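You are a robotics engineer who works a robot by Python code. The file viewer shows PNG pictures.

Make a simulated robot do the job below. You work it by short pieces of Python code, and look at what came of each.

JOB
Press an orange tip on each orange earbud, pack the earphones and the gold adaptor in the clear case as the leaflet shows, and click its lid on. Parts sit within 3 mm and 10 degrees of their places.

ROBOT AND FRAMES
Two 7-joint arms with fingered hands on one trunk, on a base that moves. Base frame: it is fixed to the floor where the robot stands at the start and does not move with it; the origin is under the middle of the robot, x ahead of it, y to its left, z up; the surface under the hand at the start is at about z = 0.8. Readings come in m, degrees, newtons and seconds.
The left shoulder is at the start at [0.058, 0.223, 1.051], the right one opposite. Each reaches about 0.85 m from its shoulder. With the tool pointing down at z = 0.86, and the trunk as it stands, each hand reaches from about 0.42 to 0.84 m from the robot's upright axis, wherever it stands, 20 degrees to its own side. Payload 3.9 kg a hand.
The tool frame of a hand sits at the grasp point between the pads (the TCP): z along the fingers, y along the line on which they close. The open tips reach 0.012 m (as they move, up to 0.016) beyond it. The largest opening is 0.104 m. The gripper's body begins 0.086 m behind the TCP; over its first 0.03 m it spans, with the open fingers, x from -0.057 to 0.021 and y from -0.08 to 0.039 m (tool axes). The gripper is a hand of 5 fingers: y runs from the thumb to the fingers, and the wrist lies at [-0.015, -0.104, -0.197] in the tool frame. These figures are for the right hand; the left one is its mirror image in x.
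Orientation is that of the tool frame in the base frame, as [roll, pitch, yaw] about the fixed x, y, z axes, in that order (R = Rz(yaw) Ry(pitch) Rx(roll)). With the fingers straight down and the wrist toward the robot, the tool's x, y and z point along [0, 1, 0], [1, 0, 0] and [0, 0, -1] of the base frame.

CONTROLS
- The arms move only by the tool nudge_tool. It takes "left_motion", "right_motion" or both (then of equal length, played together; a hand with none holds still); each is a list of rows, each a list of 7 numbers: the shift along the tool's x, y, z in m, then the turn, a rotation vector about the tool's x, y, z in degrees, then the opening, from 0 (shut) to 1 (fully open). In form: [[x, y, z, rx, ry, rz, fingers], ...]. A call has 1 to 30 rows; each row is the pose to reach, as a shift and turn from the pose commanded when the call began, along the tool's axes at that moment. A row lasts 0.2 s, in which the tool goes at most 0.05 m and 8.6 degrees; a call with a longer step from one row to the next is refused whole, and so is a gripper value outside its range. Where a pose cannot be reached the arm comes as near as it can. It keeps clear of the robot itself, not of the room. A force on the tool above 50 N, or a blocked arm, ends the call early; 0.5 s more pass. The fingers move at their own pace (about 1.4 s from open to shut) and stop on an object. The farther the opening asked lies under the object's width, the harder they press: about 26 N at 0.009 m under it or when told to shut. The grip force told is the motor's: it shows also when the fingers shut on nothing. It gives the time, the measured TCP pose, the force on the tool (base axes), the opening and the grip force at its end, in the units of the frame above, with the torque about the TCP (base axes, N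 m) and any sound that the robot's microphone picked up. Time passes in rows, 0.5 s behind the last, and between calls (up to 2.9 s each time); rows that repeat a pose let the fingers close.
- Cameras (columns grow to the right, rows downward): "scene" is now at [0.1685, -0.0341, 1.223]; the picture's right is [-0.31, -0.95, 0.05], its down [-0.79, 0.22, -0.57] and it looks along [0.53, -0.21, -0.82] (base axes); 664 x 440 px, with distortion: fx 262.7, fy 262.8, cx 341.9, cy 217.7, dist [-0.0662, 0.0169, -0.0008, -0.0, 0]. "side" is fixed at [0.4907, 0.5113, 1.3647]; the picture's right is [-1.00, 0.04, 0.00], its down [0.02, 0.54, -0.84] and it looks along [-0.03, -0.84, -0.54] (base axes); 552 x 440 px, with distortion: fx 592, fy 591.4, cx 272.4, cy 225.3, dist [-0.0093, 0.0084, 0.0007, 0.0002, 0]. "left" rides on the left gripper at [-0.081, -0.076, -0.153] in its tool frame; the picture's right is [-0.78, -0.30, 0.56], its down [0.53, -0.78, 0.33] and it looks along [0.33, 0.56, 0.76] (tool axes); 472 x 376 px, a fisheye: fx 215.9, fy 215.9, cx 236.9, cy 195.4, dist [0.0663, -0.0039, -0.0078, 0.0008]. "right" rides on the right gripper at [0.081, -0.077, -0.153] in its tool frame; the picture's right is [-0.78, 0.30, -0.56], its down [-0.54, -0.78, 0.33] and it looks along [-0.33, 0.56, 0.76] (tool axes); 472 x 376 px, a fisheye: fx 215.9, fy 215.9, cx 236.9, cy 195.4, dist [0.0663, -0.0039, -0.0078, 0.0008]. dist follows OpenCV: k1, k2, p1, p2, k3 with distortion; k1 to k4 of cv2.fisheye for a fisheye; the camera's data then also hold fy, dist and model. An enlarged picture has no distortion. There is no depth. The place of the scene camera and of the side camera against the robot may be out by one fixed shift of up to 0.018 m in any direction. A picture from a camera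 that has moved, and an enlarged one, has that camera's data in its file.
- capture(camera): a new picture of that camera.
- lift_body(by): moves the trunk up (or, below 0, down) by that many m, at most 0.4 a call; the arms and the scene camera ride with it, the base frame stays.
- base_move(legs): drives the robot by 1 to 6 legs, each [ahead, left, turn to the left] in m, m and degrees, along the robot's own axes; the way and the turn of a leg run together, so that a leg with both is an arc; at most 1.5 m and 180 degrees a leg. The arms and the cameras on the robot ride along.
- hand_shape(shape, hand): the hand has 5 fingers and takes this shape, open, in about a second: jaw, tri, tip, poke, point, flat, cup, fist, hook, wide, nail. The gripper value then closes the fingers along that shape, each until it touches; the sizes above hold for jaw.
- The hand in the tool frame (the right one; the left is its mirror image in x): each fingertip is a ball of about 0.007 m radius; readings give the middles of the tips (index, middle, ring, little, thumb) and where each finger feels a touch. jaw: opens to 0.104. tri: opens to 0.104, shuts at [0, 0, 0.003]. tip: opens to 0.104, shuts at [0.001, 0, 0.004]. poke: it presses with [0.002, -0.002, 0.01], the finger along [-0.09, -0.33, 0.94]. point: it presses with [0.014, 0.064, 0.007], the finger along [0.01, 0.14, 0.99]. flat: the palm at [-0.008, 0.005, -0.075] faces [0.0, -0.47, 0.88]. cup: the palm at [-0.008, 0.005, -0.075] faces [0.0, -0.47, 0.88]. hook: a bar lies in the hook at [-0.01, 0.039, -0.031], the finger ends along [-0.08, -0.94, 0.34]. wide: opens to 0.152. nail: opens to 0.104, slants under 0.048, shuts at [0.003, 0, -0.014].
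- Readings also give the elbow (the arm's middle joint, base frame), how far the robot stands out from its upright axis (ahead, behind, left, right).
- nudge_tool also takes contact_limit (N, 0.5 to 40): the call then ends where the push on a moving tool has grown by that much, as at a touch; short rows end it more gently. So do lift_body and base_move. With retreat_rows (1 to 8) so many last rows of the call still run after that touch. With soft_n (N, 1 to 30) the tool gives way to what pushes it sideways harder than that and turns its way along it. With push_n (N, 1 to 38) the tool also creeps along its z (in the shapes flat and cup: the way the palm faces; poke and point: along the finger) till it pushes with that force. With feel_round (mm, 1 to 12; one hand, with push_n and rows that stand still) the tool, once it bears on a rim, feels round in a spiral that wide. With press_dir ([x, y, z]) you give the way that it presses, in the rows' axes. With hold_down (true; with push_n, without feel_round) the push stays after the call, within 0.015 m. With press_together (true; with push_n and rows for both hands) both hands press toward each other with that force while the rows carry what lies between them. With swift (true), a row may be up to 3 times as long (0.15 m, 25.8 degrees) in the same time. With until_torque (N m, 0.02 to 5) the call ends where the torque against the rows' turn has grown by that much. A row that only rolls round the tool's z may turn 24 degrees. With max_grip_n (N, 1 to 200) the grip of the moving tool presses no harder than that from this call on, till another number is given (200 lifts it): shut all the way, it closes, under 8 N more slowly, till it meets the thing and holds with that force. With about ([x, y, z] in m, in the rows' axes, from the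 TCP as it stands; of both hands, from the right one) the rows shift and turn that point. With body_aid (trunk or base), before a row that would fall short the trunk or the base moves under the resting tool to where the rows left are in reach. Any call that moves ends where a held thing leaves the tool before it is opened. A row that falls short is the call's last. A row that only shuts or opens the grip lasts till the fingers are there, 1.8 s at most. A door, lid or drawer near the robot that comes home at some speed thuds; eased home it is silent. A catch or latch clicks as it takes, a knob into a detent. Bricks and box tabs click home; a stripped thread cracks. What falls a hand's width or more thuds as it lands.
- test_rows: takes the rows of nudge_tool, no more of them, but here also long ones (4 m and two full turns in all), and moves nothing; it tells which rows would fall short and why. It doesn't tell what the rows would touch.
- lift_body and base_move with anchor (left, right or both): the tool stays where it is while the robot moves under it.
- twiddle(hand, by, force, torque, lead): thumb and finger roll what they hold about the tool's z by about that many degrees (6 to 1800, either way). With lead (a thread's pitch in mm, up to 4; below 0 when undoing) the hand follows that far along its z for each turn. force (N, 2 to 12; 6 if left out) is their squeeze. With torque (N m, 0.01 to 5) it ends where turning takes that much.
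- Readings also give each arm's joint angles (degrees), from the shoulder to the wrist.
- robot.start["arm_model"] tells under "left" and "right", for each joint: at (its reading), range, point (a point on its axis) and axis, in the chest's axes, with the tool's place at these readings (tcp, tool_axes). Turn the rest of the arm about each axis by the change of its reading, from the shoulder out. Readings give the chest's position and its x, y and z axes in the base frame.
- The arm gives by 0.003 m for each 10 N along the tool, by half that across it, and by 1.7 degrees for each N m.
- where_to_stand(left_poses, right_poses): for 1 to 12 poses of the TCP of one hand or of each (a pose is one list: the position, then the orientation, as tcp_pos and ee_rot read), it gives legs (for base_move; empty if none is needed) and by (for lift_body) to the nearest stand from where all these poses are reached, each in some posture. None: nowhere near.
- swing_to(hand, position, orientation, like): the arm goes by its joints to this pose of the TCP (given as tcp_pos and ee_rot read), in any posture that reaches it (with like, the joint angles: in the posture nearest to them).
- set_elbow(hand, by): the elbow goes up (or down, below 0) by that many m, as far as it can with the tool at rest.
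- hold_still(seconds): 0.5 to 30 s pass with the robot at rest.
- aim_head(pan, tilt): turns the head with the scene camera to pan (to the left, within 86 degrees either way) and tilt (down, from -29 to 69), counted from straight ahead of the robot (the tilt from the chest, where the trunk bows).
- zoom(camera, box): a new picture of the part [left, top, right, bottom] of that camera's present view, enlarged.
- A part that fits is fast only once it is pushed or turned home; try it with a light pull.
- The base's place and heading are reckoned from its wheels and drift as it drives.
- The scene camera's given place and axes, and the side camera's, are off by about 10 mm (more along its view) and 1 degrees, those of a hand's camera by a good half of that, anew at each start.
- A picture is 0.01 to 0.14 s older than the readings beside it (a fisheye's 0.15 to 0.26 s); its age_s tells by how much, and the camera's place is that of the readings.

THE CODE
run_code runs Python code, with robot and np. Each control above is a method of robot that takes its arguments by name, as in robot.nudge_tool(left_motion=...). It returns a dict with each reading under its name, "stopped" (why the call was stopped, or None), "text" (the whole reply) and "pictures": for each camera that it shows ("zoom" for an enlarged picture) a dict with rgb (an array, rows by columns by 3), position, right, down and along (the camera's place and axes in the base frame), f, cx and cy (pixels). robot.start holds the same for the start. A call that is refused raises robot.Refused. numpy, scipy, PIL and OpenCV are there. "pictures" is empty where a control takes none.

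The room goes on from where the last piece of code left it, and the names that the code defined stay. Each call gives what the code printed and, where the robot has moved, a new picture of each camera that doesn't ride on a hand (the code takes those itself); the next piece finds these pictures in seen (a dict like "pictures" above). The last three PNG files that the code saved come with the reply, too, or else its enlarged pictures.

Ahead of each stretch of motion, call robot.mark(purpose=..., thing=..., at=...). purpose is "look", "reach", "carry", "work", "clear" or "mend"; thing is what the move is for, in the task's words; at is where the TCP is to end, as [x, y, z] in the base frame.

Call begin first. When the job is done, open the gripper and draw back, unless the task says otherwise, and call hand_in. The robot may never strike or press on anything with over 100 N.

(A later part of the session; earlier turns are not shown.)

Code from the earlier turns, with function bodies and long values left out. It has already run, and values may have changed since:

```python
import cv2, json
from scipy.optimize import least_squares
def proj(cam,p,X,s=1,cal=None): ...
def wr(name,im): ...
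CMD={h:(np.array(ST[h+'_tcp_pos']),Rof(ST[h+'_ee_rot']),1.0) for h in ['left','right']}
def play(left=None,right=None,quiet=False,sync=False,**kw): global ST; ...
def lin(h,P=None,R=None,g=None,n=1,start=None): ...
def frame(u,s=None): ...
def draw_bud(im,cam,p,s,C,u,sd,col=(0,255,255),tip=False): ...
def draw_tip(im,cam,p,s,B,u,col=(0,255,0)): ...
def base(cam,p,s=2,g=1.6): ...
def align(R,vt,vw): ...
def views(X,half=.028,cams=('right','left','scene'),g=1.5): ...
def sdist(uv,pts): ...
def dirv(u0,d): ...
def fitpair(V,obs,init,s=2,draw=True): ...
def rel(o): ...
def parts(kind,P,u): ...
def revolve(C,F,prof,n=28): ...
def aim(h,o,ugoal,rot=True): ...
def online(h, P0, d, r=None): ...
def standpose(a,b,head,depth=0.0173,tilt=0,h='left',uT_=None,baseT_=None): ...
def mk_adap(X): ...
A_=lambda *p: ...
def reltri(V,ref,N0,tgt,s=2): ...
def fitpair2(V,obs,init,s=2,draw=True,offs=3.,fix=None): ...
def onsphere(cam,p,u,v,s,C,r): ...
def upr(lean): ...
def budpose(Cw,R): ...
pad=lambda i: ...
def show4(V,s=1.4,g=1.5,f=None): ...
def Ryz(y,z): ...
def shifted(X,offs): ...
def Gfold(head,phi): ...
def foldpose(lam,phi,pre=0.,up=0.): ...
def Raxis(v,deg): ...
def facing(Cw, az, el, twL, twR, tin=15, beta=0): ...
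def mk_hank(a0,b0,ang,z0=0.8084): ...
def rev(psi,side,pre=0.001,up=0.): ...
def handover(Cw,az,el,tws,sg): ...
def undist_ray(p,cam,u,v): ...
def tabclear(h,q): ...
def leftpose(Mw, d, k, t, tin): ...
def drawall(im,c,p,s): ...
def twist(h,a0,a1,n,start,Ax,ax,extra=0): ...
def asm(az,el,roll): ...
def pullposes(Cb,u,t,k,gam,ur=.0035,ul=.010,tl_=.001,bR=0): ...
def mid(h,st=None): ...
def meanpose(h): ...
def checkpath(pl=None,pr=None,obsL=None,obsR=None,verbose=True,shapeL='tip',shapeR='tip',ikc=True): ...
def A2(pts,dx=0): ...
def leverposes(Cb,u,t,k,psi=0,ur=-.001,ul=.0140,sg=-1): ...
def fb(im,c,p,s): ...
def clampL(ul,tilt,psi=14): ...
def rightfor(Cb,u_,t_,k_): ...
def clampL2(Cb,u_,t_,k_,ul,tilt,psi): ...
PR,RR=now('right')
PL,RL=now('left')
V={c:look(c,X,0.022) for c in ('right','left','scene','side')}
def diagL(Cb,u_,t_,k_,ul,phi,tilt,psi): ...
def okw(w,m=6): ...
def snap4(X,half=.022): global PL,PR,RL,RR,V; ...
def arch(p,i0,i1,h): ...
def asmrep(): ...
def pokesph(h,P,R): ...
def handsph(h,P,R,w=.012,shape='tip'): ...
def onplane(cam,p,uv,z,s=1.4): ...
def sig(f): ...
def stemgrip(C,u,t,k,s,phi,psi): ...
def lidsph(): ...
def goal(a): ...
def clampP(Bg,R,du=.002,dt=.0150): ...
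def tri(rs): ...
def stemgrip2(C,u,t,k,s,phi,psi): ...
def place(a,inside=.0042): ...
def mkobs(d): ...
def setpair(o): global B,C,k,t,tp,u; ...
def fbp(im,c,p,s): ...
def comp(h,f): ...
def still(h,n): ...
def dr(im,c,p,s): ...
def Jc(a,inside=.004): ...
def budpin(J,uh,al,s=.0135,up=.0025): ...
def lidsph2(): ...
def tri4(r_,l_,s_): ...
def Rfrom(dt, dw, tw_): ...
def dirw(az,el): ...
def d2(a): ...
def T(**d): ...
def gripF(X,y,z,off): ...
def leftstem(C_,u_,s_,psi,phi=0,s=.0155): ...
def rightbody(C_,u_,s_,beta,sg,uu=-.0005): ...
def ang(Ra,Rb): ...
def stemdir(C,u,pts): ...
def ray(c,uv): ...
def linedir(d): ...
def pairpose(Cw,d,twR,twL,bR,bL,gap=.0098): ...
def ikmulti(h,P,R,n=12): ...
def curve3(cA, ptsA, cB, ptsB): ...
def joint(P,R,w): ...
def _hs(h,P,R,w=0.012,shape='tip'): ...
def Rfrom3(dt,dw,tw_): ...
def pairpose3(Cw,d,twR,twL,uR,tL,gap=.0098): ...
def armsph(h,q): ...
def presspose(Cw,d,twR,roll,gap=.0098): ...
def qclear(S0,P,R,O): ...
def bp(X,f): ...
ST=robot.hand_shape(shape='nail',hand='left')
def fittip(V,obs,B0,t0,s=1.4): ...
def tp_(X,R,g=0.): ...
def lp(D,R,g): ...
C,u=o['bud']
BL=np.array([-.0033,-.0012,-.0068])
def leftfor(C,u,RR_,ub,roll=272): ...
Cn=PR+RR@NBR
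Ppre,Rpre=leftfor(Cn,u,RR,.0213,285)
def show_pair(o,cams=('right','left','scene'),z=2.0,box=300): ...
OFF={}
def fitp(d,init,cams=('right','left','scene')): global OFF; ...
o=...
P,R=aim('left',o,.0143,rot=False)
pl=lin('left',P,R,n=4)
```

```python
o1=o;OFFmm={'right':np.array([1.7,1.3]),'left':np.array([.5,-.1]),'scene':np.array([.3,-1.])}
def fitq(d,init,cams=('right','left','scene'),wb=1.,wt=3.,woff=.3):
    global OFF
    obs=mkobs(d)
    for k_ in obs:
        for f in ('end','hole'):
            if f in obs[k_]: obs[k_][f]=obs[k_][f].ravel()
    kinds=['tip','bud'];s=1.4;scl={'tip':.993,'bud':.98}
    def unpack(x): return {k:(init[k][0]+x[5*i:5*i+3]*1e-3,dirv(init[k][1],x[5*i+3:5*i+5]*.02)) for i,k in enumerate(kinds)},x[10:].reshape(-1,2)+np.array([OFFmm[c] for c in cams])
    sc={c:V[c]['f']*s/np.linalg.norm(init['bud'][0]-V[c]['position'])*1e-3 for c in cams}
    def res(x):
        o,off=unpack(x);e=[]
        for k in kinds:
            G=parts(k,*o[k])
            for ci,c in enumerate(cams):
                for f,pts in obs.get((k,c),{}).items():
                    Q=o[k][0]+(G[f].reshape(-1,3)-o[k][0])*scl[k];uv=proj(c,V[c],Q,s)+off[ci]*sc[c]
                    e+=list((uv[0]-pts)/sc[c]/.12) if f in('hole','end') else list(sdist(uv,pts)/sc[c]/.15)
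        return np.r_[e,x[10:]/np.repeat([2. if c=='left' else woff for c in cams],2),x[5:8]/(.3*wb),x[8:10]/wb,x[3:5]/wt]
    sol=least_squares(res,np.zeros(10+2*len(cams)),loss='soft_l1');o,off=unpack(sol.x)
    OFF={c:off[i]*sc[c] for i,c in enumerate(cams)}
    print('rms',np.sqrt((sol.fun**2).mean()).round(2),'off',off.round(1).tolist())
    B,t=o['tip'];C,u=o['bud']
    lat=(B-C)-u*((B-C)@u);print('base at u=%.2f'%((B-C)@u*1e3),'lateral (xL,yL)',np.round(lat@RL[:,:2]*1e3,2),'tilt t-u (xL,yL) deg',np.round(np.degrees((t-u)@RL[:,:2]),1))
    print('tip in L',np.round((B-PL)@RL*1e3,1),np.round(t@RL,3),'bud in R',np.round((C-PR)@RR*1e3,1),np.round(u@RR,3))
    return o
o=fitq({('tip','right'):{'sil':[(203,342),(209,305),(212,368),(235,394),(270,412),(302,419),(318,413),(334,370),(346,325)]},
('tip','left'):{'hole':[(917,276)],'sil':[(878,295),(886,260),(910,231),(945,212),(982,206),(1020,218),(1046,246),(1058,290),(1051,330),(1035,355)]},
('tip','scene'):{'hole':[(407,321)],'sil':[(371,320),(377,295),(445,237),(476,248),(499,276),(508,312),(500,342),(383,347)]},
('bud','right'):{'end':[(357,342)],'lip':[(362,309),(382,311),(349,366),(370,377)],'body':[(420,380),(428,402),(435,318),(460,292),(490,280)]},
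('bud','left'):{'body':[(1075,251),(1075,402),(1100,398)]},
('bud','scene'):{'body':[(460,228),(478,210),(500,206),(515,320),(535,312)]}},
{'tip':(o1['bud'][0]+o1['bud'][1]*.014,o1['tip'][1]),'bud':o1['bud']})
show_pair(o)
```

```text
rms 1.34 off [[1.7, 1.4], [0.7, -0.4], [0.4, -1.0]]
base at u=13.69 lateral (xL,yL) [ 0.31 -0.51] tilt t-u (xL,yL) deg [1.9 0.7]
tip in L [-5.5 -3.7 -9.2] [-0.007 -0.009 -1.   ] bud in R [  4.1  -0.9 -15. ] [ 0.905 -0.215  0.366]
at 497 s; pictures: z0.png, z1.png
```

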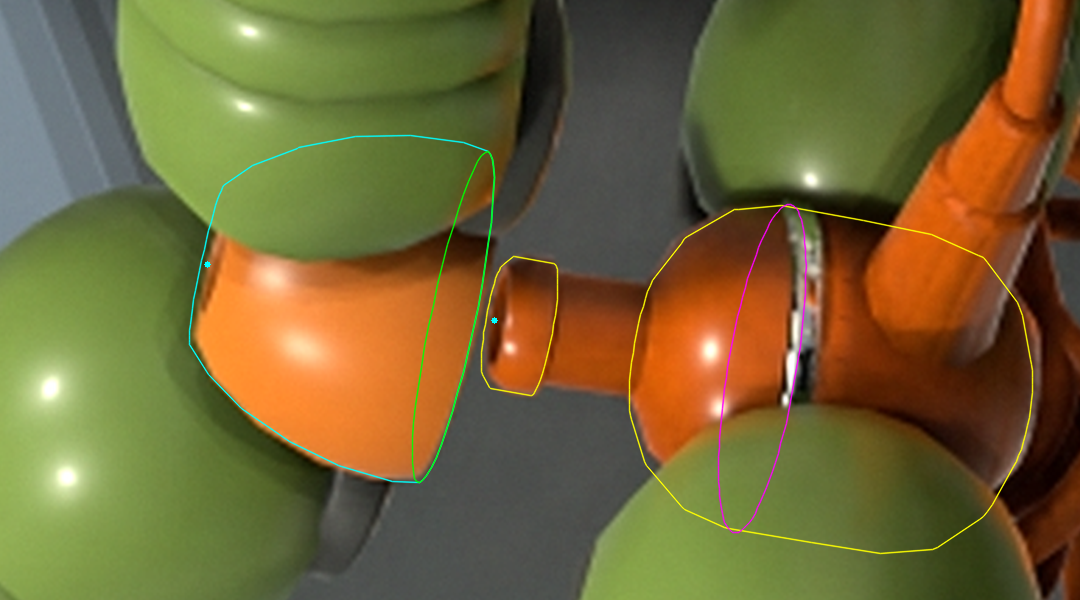

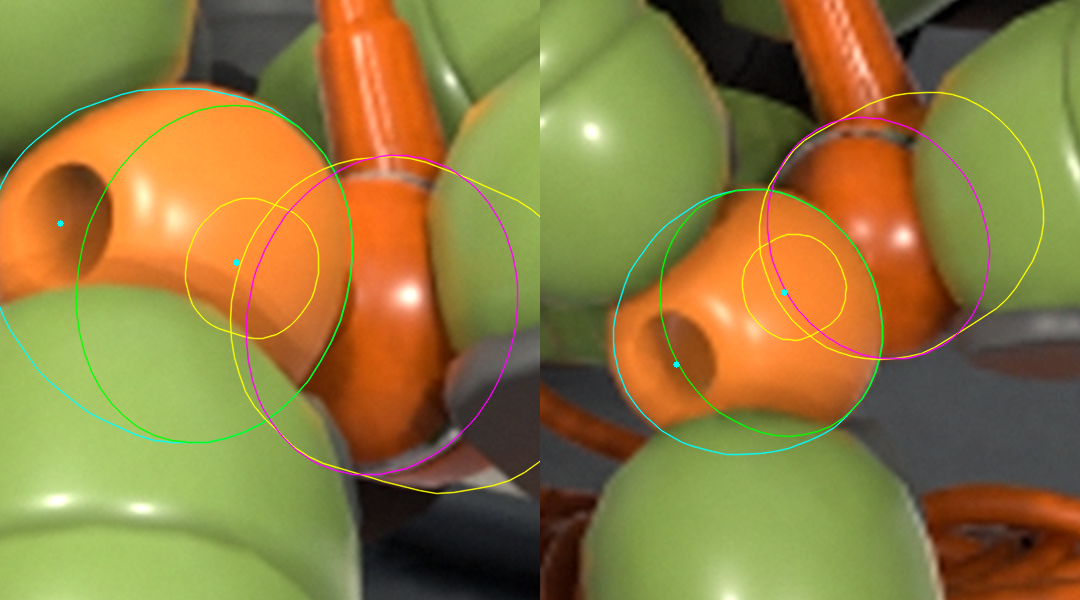

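```python
P1,R=aim('left',o,.0130,rot=False);P2,_=aim('left',o,.0102,rot=False)
pl=[(P1,R,0.)]*2+lin('left',P2,R,n=4,start=(P1,R,0.))
r=play(left=pl+[pl[-1]]*3,contact_limit=5)
print(r['text'][-300:] if 'sound' in r['text'] else '')
snap4(Cn+u*.010,0.017)
```

```text
left [ 0.4827 -0.1652  0.8648] [125.7  44.8  64.1] dev mm [ 0.5  1.1 -1.6] deg 0.3 F [-0.7, 1.7, 1.0] w 0.0057 g 5.4
    q [ 71  10 -96 111 -32 -77 134] idx [-0.0034, 0.0077, -0.0138] th [-0.003, -0.0119, -0.0146]
  > left_mean force: [-0.78, 1.37, 1.05]
  > left_touch: [[-0.0033, 0.0034, -0.0115], -, -, -, [-0.0032, -0.0066, -0.012]]
  > right_mean force: [0.69, -1.3, -1.07]
  > right_touch: [[0.0048, 0.0045, -0.015], -, -, -, [0.0021, -0.0074, -0.0134]]
  > left joints allow a turn about the tool's z of: [200.0, -100.0]

[('right', 660), ('left', 660), ('scene', 929), ('side', 772)]
at 499 s; pictures: scene, side, z0.png, z1.png
```

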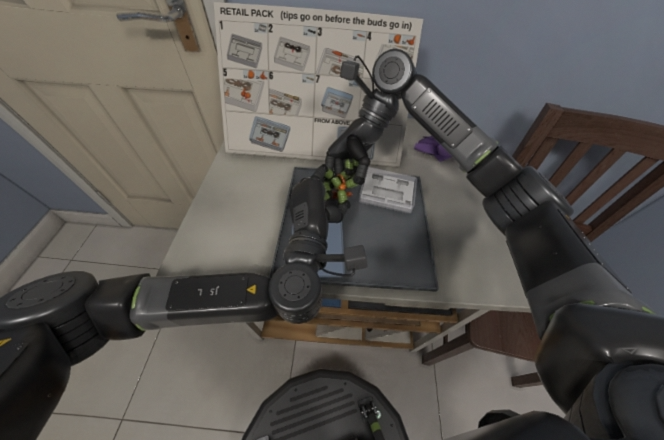

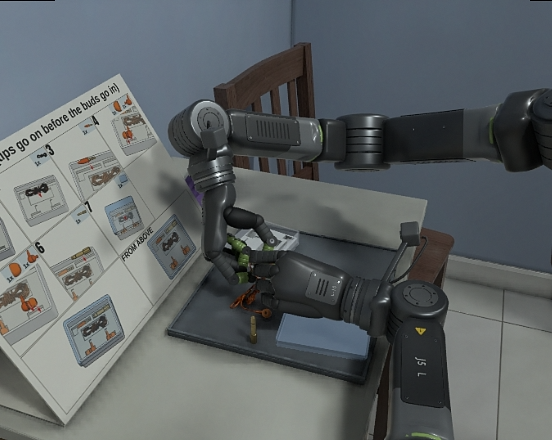

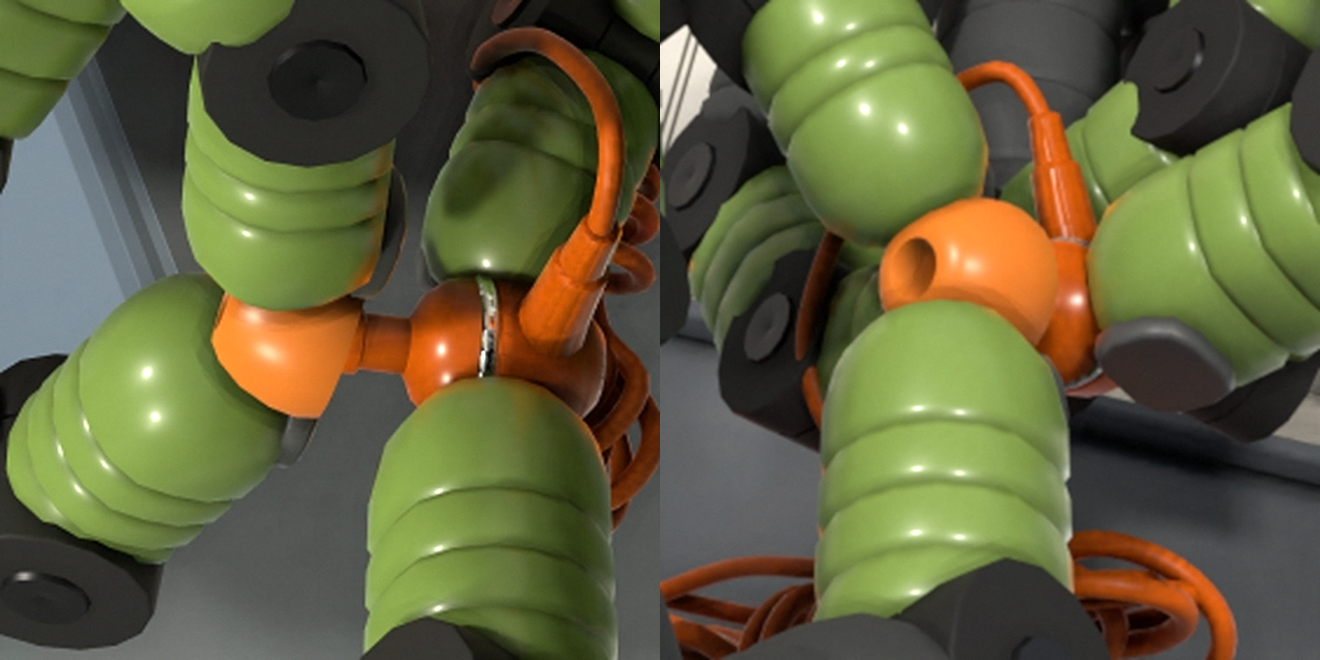

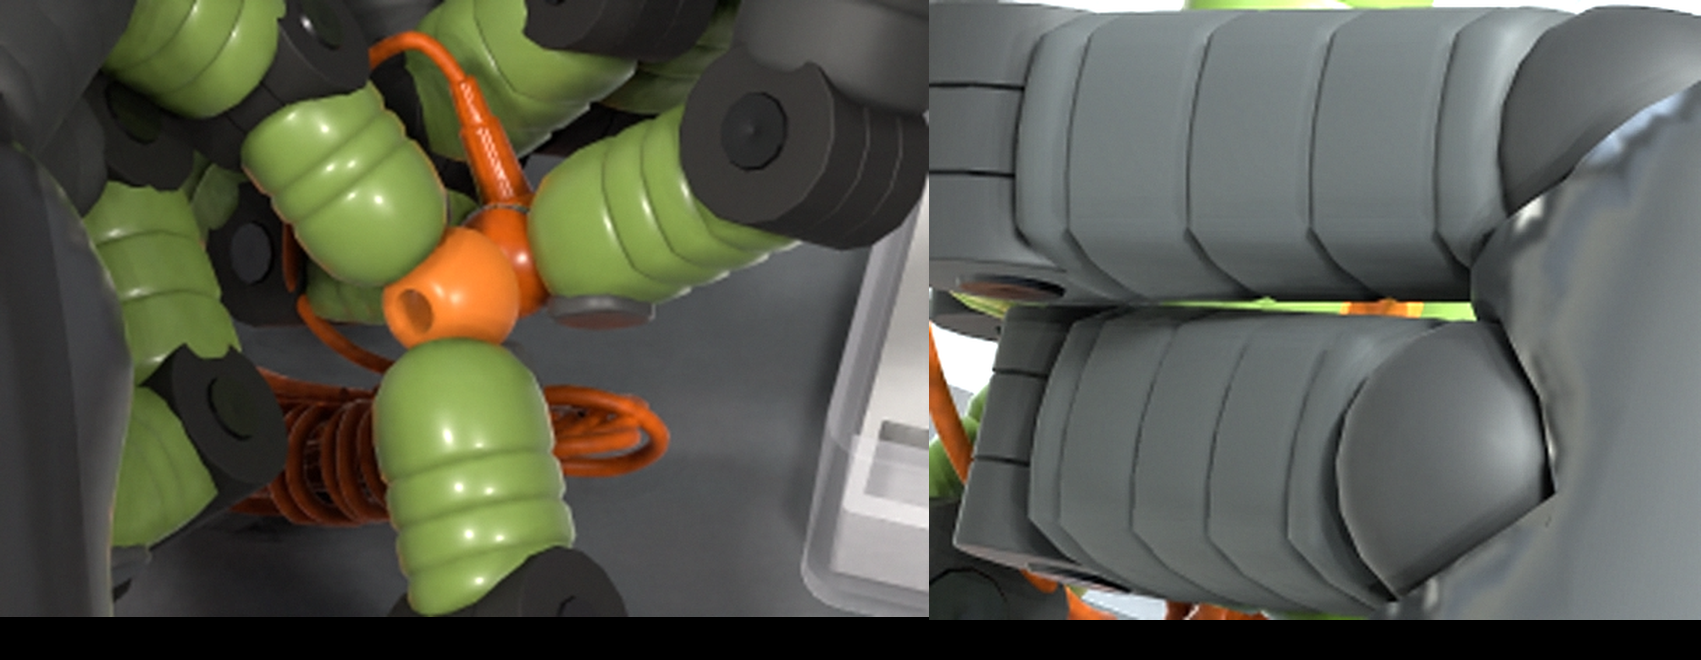

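```python
o2=o
o=fitq({('tip','right'):{'sil':[(212,340),(221,305),(220,365),(242,391),(272,409),(304,418),(320,413),(340,370),(356,330)]},
('tip','left'):{'hole':[(915,266)],'sil':[(880,290),(886,255),(910,224),(945,204),(982,197),(1020,209),(1046,237),(1058,280),(1052,318),(1036,345)]},
('tip','scene'):{'hole':[(413,312)],'sil':[(383,312),(388,288),(458,227),(488,238),(510,266),(519,302),(510,333),(395,338)]},
('bud','right'):{'body':[(404,375),(412,400),(414,312),(437,288),(470,277),(606,350),(603,390),(590,415)],'noz':[(385,316),(380,372)]},
('bud','left'):{'body':[(1070,238),(1070,388),(1092,382)]},
('bud','scene'):{'body':[(464,225),(480,208),(503,203),(522,317),(540,309)]}},
{'tip':(o2['bud'][0]+o2['bud'][1]*.011,o2['tip'][1]),'bud':o2['bud']},wb=3,wt=8)
show_pair(o)
F=np.array(ST['left_mean force']);print('force in L',F@RL)
```

```text
rms 1.42 off [[1.8, 1.3], [0.4, -1.3], [0.3, -0.9]]
base at u=11.92 lateral (xL,yL) [-0.46  0.11] tilt t-u (xL,yL) deg [4.8 6.8]
tip in L [-3.9 -2.7 -6.2] [ 0.08   0.039 -0.996] bud in R [  3.7  -0.8 -15.3] [ 0.882 -0.196  0.429]
force in L [-0.1028  0.3606 -1.8567]
at 499 s; pictures: z0.png, z1.png
```

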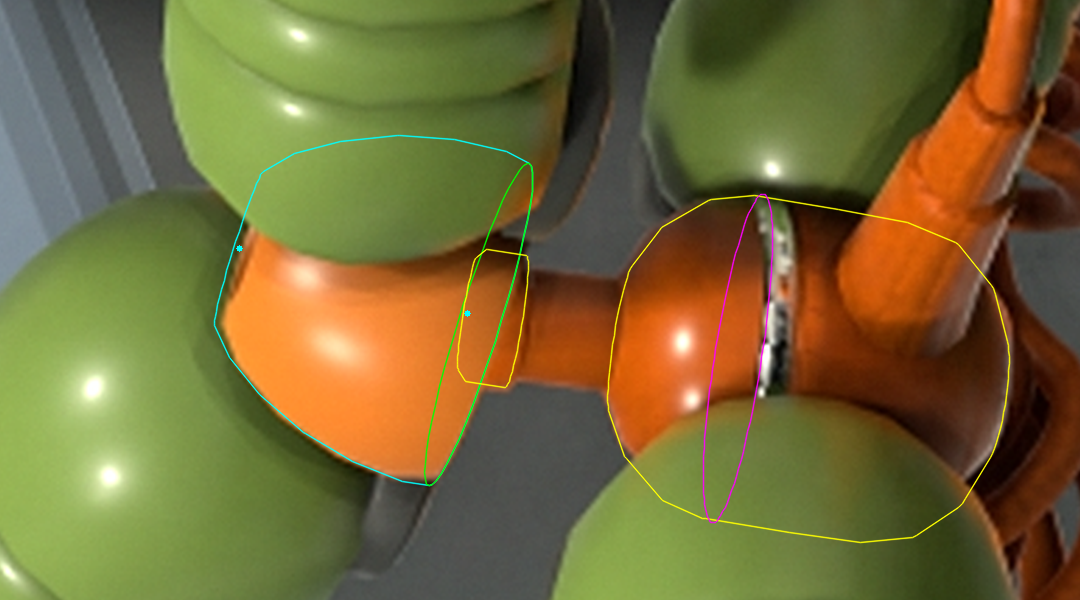

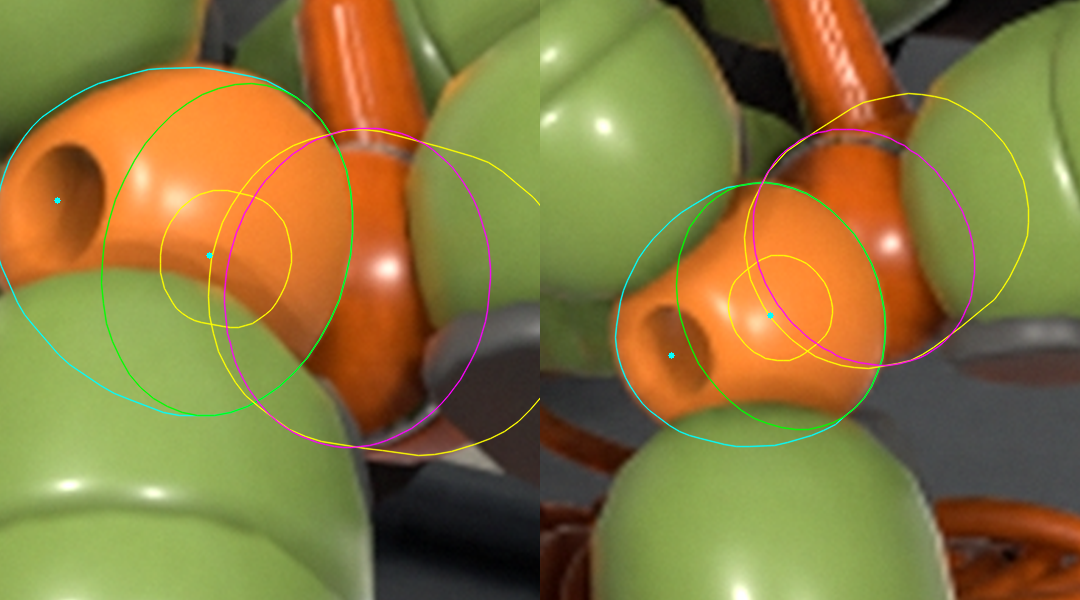

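```python
P0,R,_=CMD['left'];P1=P0+R@np.array([-.0005,.0013,0])
r=play(left=lin('left',P1,n=2)+[(P1,R,0.)]*3,max_grip_n=9)
print('force in L',np.array(ST['left_mean force'])@RL)
snap4(Cn+u*.010,0.017)
```

```text
left [ 0.4826 -0.1655  0.864 ] [125.7  44.8  64.1] dev mm [-0.4  0.8 -3.5] deg 0.3 F [-0.9, 1.6, -0.2] w 0.0053 g 8.8
    q [ 71  10 -96 111 -32 -77 134] idx [-0.0034, 0.0077, -0.0138] th [-0.0026, -0.0118, -0.015]
  > left_mean force: [-1.2, 1.33, -0.22]
  > left_touch: [[-0.0034, 0.0034, -0.0106], -, -, -, [-0.0035, -0.007, -0.011]]
  > right_mean force: [0.78, -1.17, -0.25]
  > right_touch: [[0.0035, 0.0038, -0.0152], -, -, -, [0.0036, -0.0068, -0.0137]]
  > left joints allow a turn about the tool's z of: [200.0, -100.0]
force in L [ 0.6341 -0.7088 -1.5339]
[('right', 660), ('left', 660), ('scene', 929), ('side', 772)]
at 501 s; pictures: scene, side, z0.png, z1.png
```

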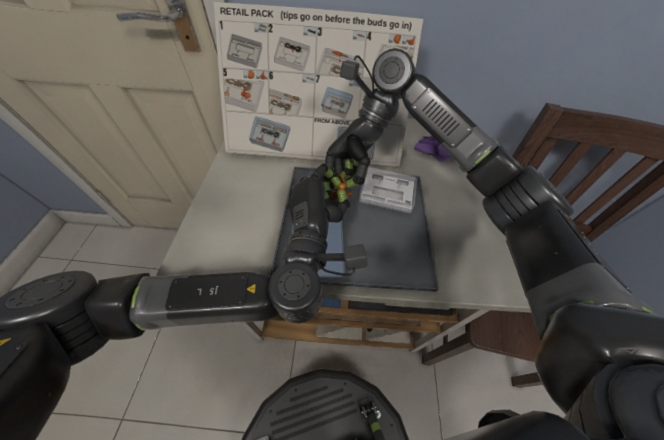

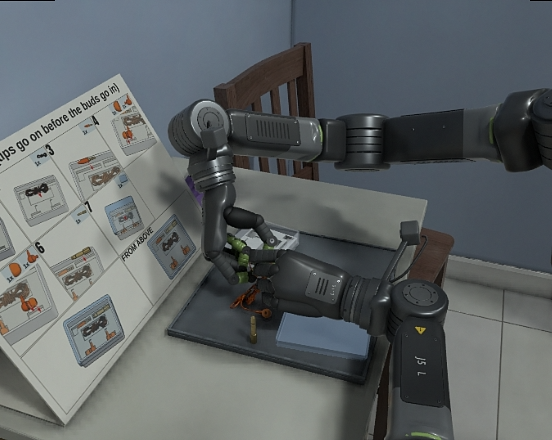

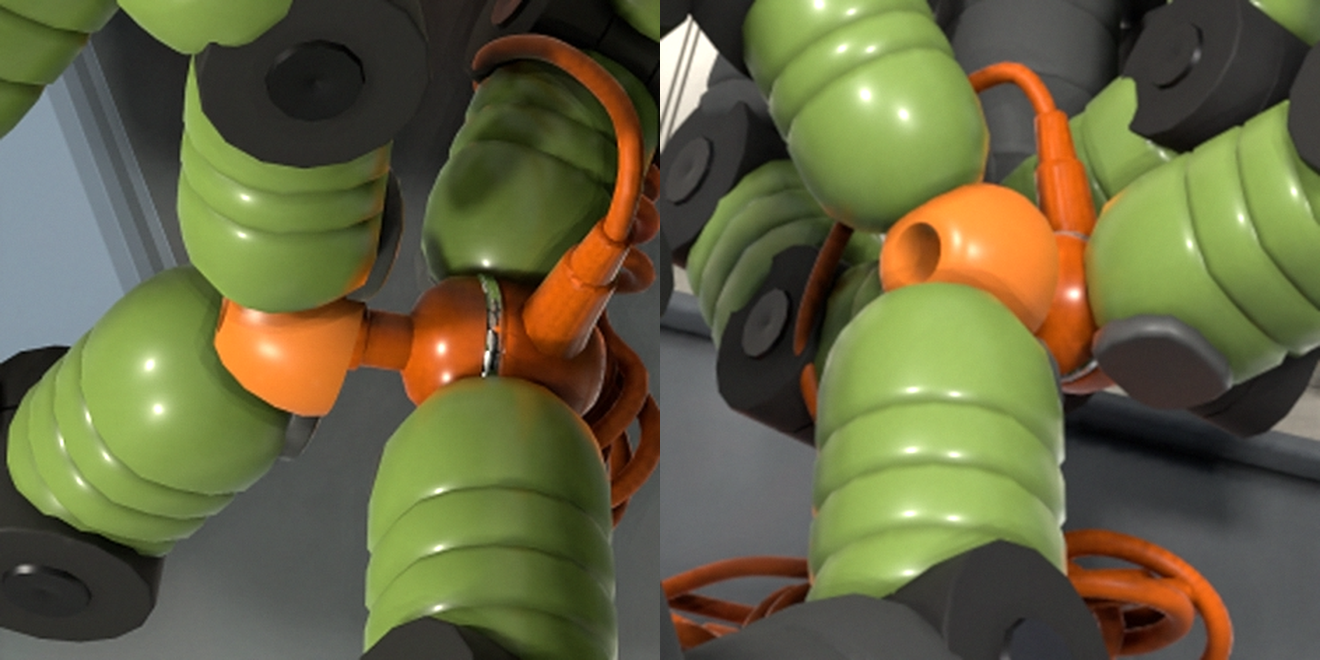

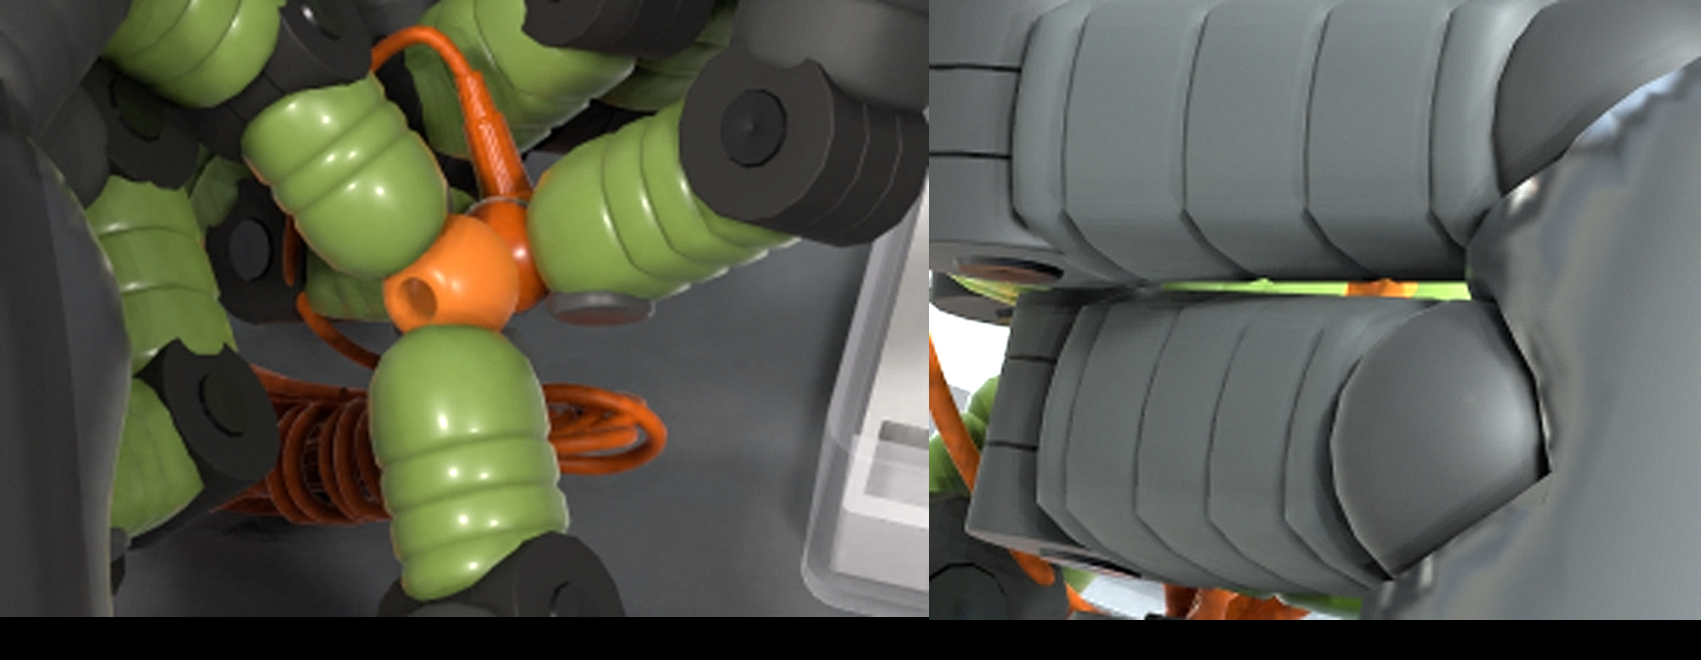

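```python
o3=o
o=fitq({('tip','right'):{'sil':[(215,342),(222,305),(224,366),(246,390),(276,408),(308,416),(329,411),(345,370),(359,330)]},
('tip','left'):{'hole':[(918,252)],'sil':[(880,276),(886,240),(912,210),(947,190),(984,183),(1021,195),(1047,223),(1059,266),(1053,305),(1037,332)]},
('tip','scene'):{'hole':[(417,299)],'sil':[(384,300),(389,275),(456,214),(486,225),(509,253),(518,289),(510,320),(398,327)]},
('bud','right'):{'body':[(402,373),(411,398),(416,309),(439,286),(472,275),(606,350),(603,390),(590,415)],'noz':[(390,313),(384,368)]},
('bud','left'):{'body':[(1070,231),(1070,383),(1092,377)]},
('bud','scene'):{'body':[(467,215),(482,202),(505,198),(520,313),(538,306)]}},
{'tip':(o2['bud'][0]+o2['bud'][1]*.0118,o2['tip'][1]),'bud':o2['bud']},wb=3,wt=8)
show_pair(o)
```

```text
rms 1.49 off [[1.7, 1.4], [0.7, -0.9], [0.2, -0.9]]
base at u=11.67 lateral (xL,yL) [-0.99  0.67] tilt t-u (xL,yL) deg [0.1 4.4]
tip in L [-4.1 -3.  -7.3] [ 0.02   0.004 -1.   ] bud in R [  3.7  -0.6 -15.3] [ 0.886 -0.172  0.43 ]
at 501 s; pictures: z0.png, z1.png
```

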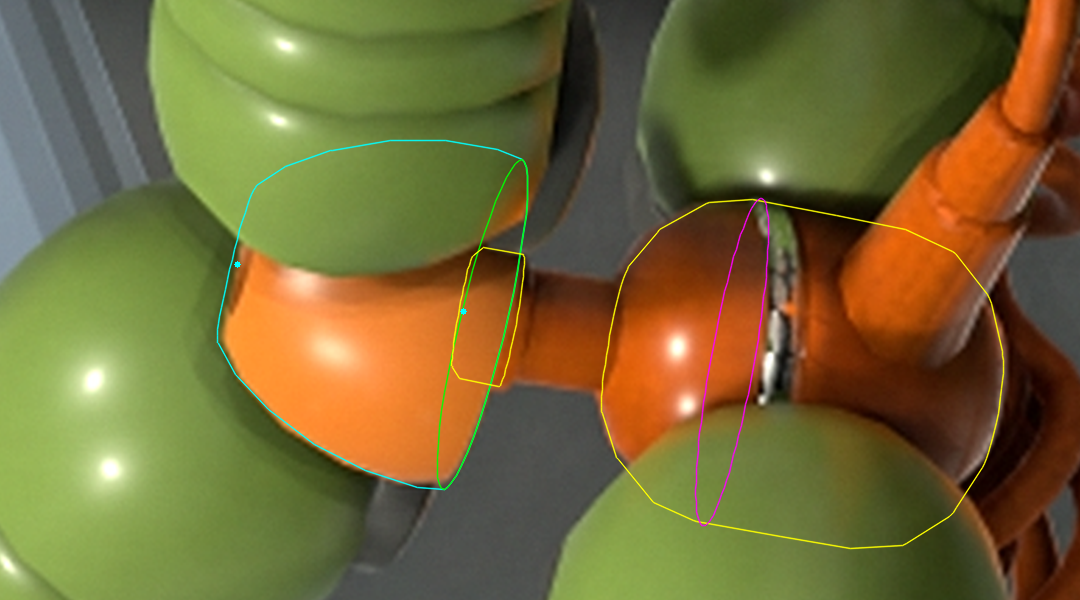

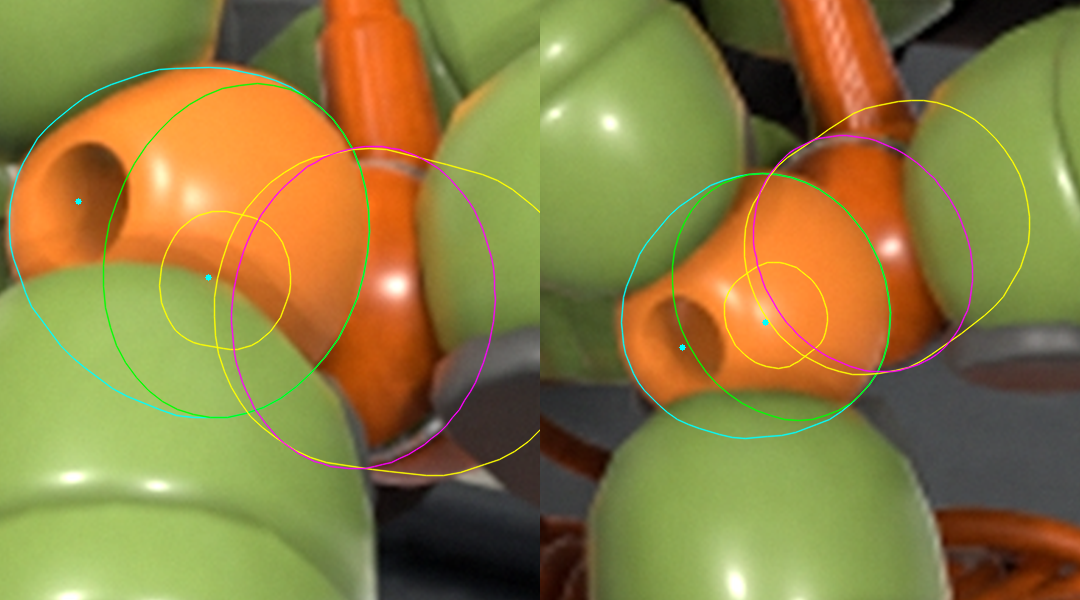

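```python
P0,R,_=CMD['left'];P1=P0+R@np.array([.0002,-.0006,.002])
r=play(left=lin('left',P1,n=4)+[(P1,R,0.)]*3,contact_limit=7)
print('force in L',np.array(ST['left_mean force'])@RL,[l for l in r['text'].split('\n') if 'sound' in l or 'click' in l])
snap4(Cn+u*.010,0.017)
```

```text
left [ 0.4833 -0.1665  0.8646] [125.7  44.8  64.1] dev mm [-0.4  1.3 -1.6] deg 0.3 F [-1.2, 1.5, -0.7] w 0.0053 g 9.5
    q [ 71  10 -96 111 -32 -77 134] idx [-0.0034, 0.0077, -0.0138] th [-0.0026, -0.0118, -0.015]
  > left_mean force: [-1.81, 1.88, 0.47]
  > left_touch: [[-0.0024, 0.0031, -0.0112], -, -, -, [-0.0029, -0.0067, -0.0114]]
  > right_mean force: [1.76, -2.17, -0.88]
  > right_touch: [[0.0045, 0.004, -0.015], -, -, -, [0.002, -0.007, -0.0145]]
  > left joints allow a turn about the tool's z of: [200.0, -100.0]
force in L [ 0.3102 -0.6386 -2.5549] []
[('right', 660), ('left', 660), ('scene', 929), ('side', 772)]
at 502 s; pictures: scene, side, z0.png, z1.png
```

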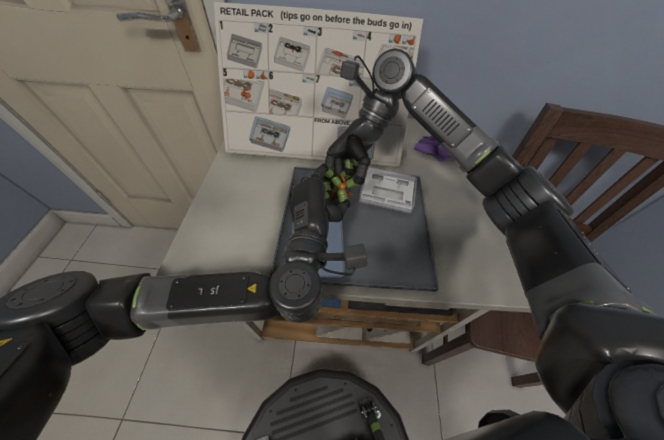

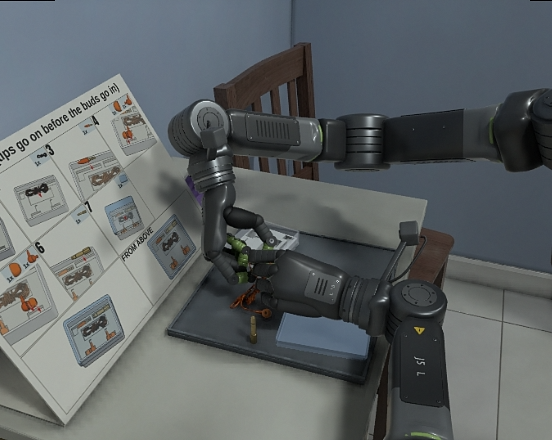

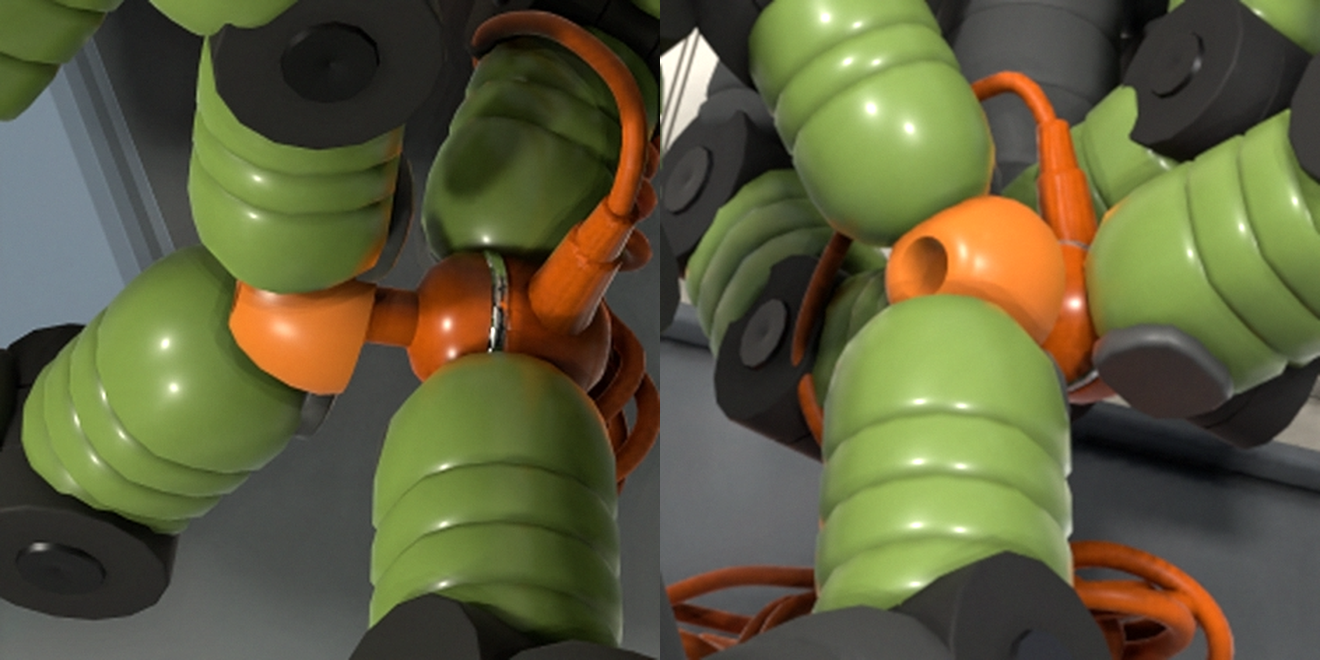

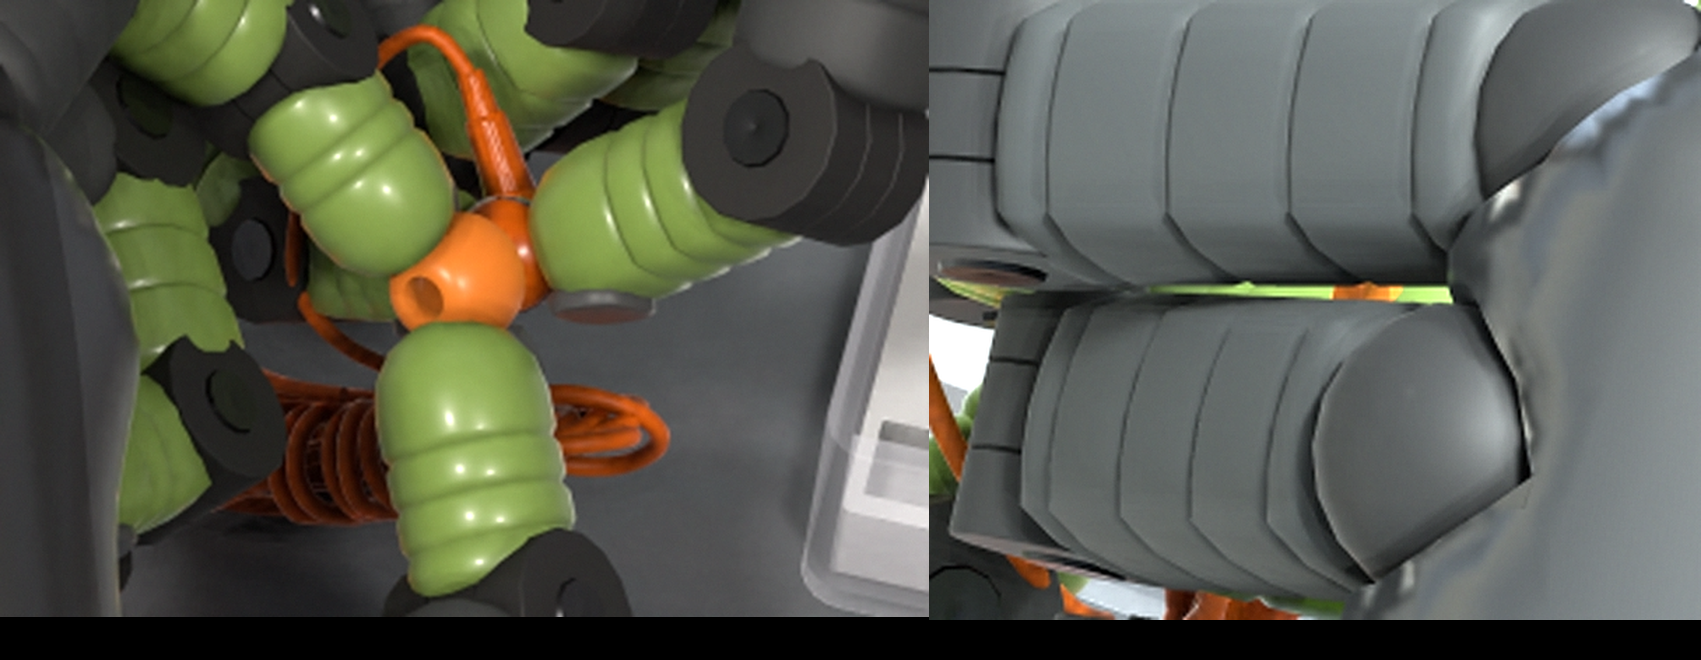

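```python
P0,R,_=CMD['left'];P1=P0+R@np.array([.0001,-.0004,.0025])
r=play(left=lin('left',P1,n=4)+[(P1,R,0.)]*3,contact_limit=7)
print('force in L',np.array(ST['left_mean force'])@RL,[l for l in r['text'].split('\n') if 'sound' in l or 'click' in l])
snap4(Cn+u*.010,0.017)
```

```text
left [ 0.4847 -0.1703  0.8637] [125.7  44.8  64.1] dev mm [-0.1 -0.7 -1.2] deg 0.3 F [-2.6, 4.0, 1.3] w 0.0059 g 9.1
    q [ 71  10 -95 110 -32 -77 134] idx [-0.0034, 0.0077, -0.0138] th [-0.0026, -0.0118, -0.015]
  > left_mean force: [-3.11, 3.71, 0.81]
  > left_touch: [[-0.0029, 0.0031, -0.0106], -, -, -, [-0.003, -0.0072, -0.0112]]
  > right_mean force: [2.7, -3.92, -0.65]
  > right_touch: [[0.0041, 0.0038, -0.0148], -, -, -, [0.0017, -0.0074, -0.0144]]
  > left joints allow a turn about the tool's z of: [200.0, -100.0]
force in L [ 0.836  -0.9749 -4.7374] []
[('right', 660), ('left', 660), ('scene', 929), ('side', 772)]
at 504 s; pictures: scene, side, z0.png, z1.png
```

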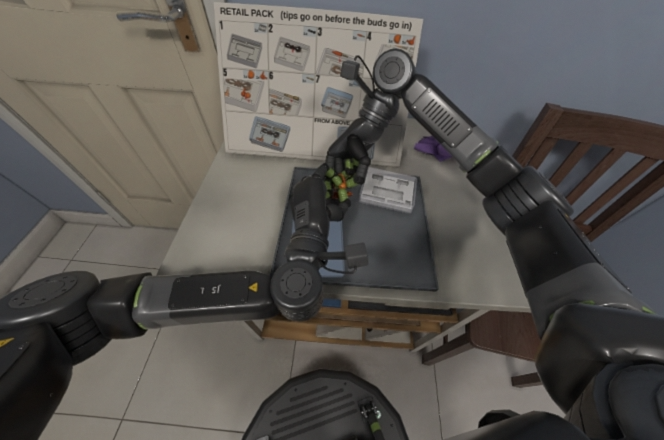

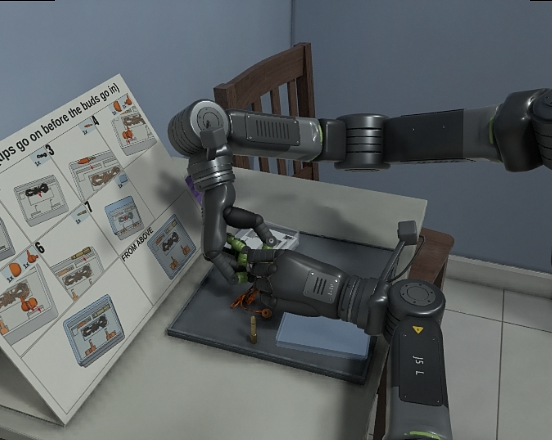

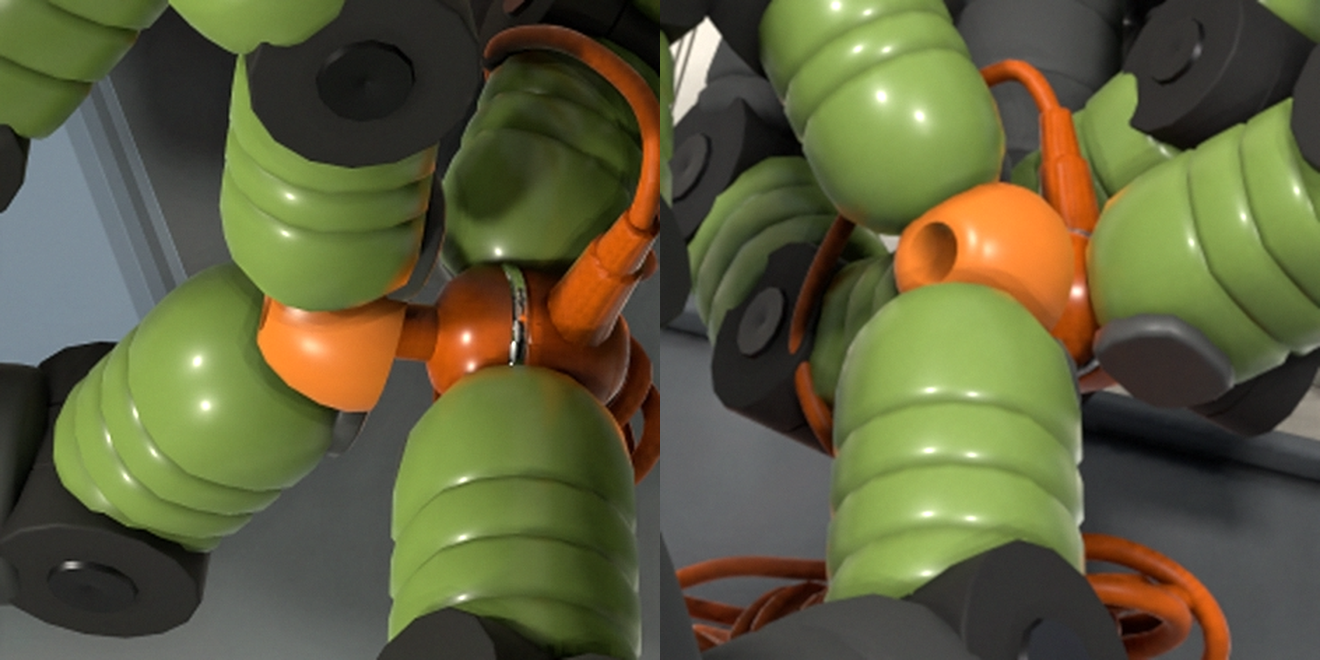

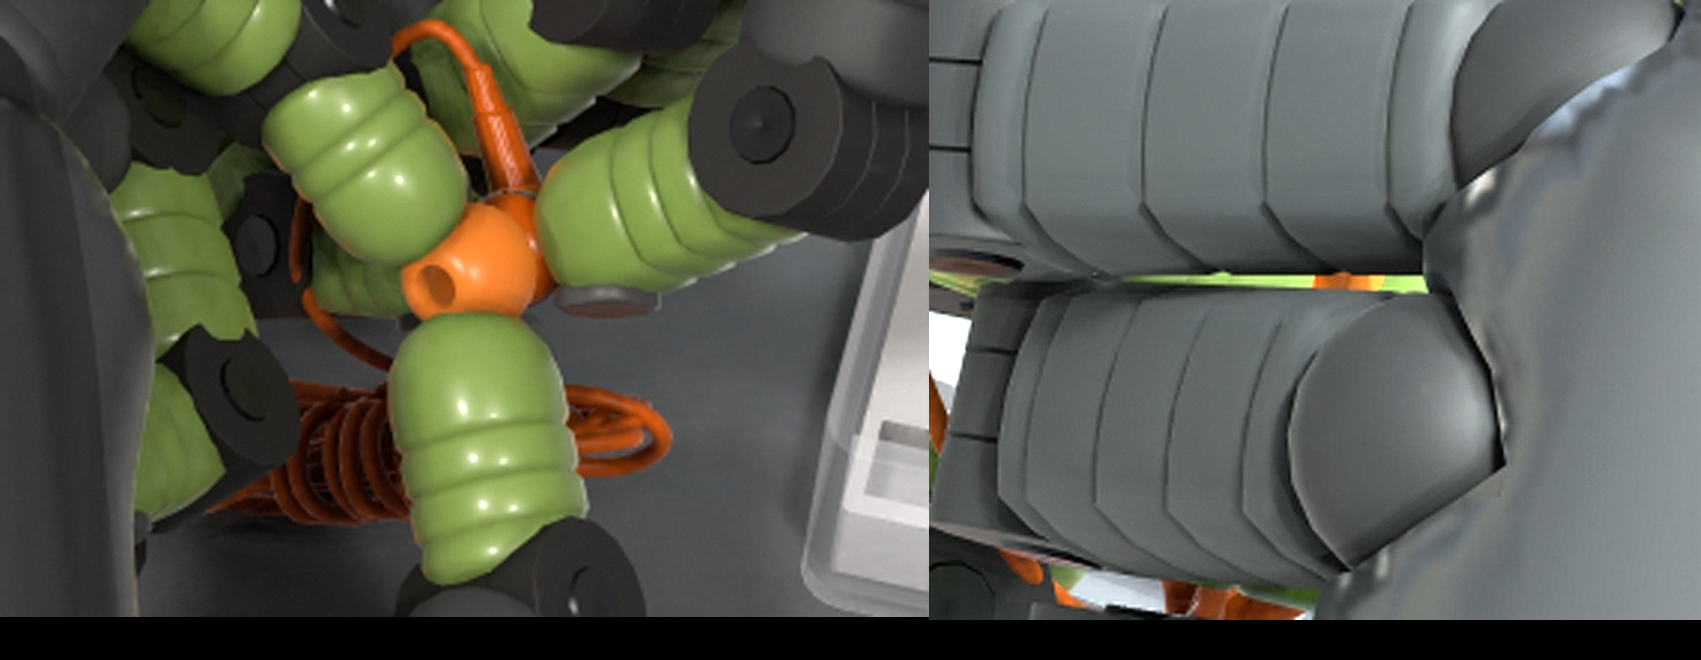

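```python
P0,R,_=CMD['left'];P1=P0+R@np.array([.0004,-.0005,.0025])
r=play(left=lin('left',P1,n=4)+[(P1,R,0.)]*3,contact_limit=6)
print('force in L',np.array(ST['left_mean force'])@RL,[l for l in r['text'].split('\n') if 'sound' in l or 'click' in l])
snap4(Cn+u*.008,0.017)
```

```text
left [ 0.4851 -0.1697  0.8637] [125.6  44.8  63.9] dev mm [-0.9  1.6  0.4] deg 0.3 F [-4.1, 3.7, 1.5] w 0.0054 g 9.1
    q [ 70   9 -95 110 -32 -77 134] idx [-0.0034, 0.0077, -0.0138] th [-0.0026, -0.0118, -0.015]
  > left_mean force: [-3.69, 4.81, 1.49]
  > left_touch: [[-0.0042, 0.0026, -0.0123], -, -, -, [-0.0035, -0.0065, -0.0119]]
  > right_mean force: [3.14, -4.81, -1.73]
  > right_touch: [[0.0033, 0.0037, -0.0151], -, -, -, [0.0024, -0.0067, -0.0144]]
  > left joints allow a turn about the tool's z of: [190.0, -100.0]
force in L [ 0.8831 -0.7464 -6.1348] []
[('right', 660), ('left', 660), ('scene', 929), ('side', 772)]
at 505 s; pictures: scene, side, z0.png, z1.png
```

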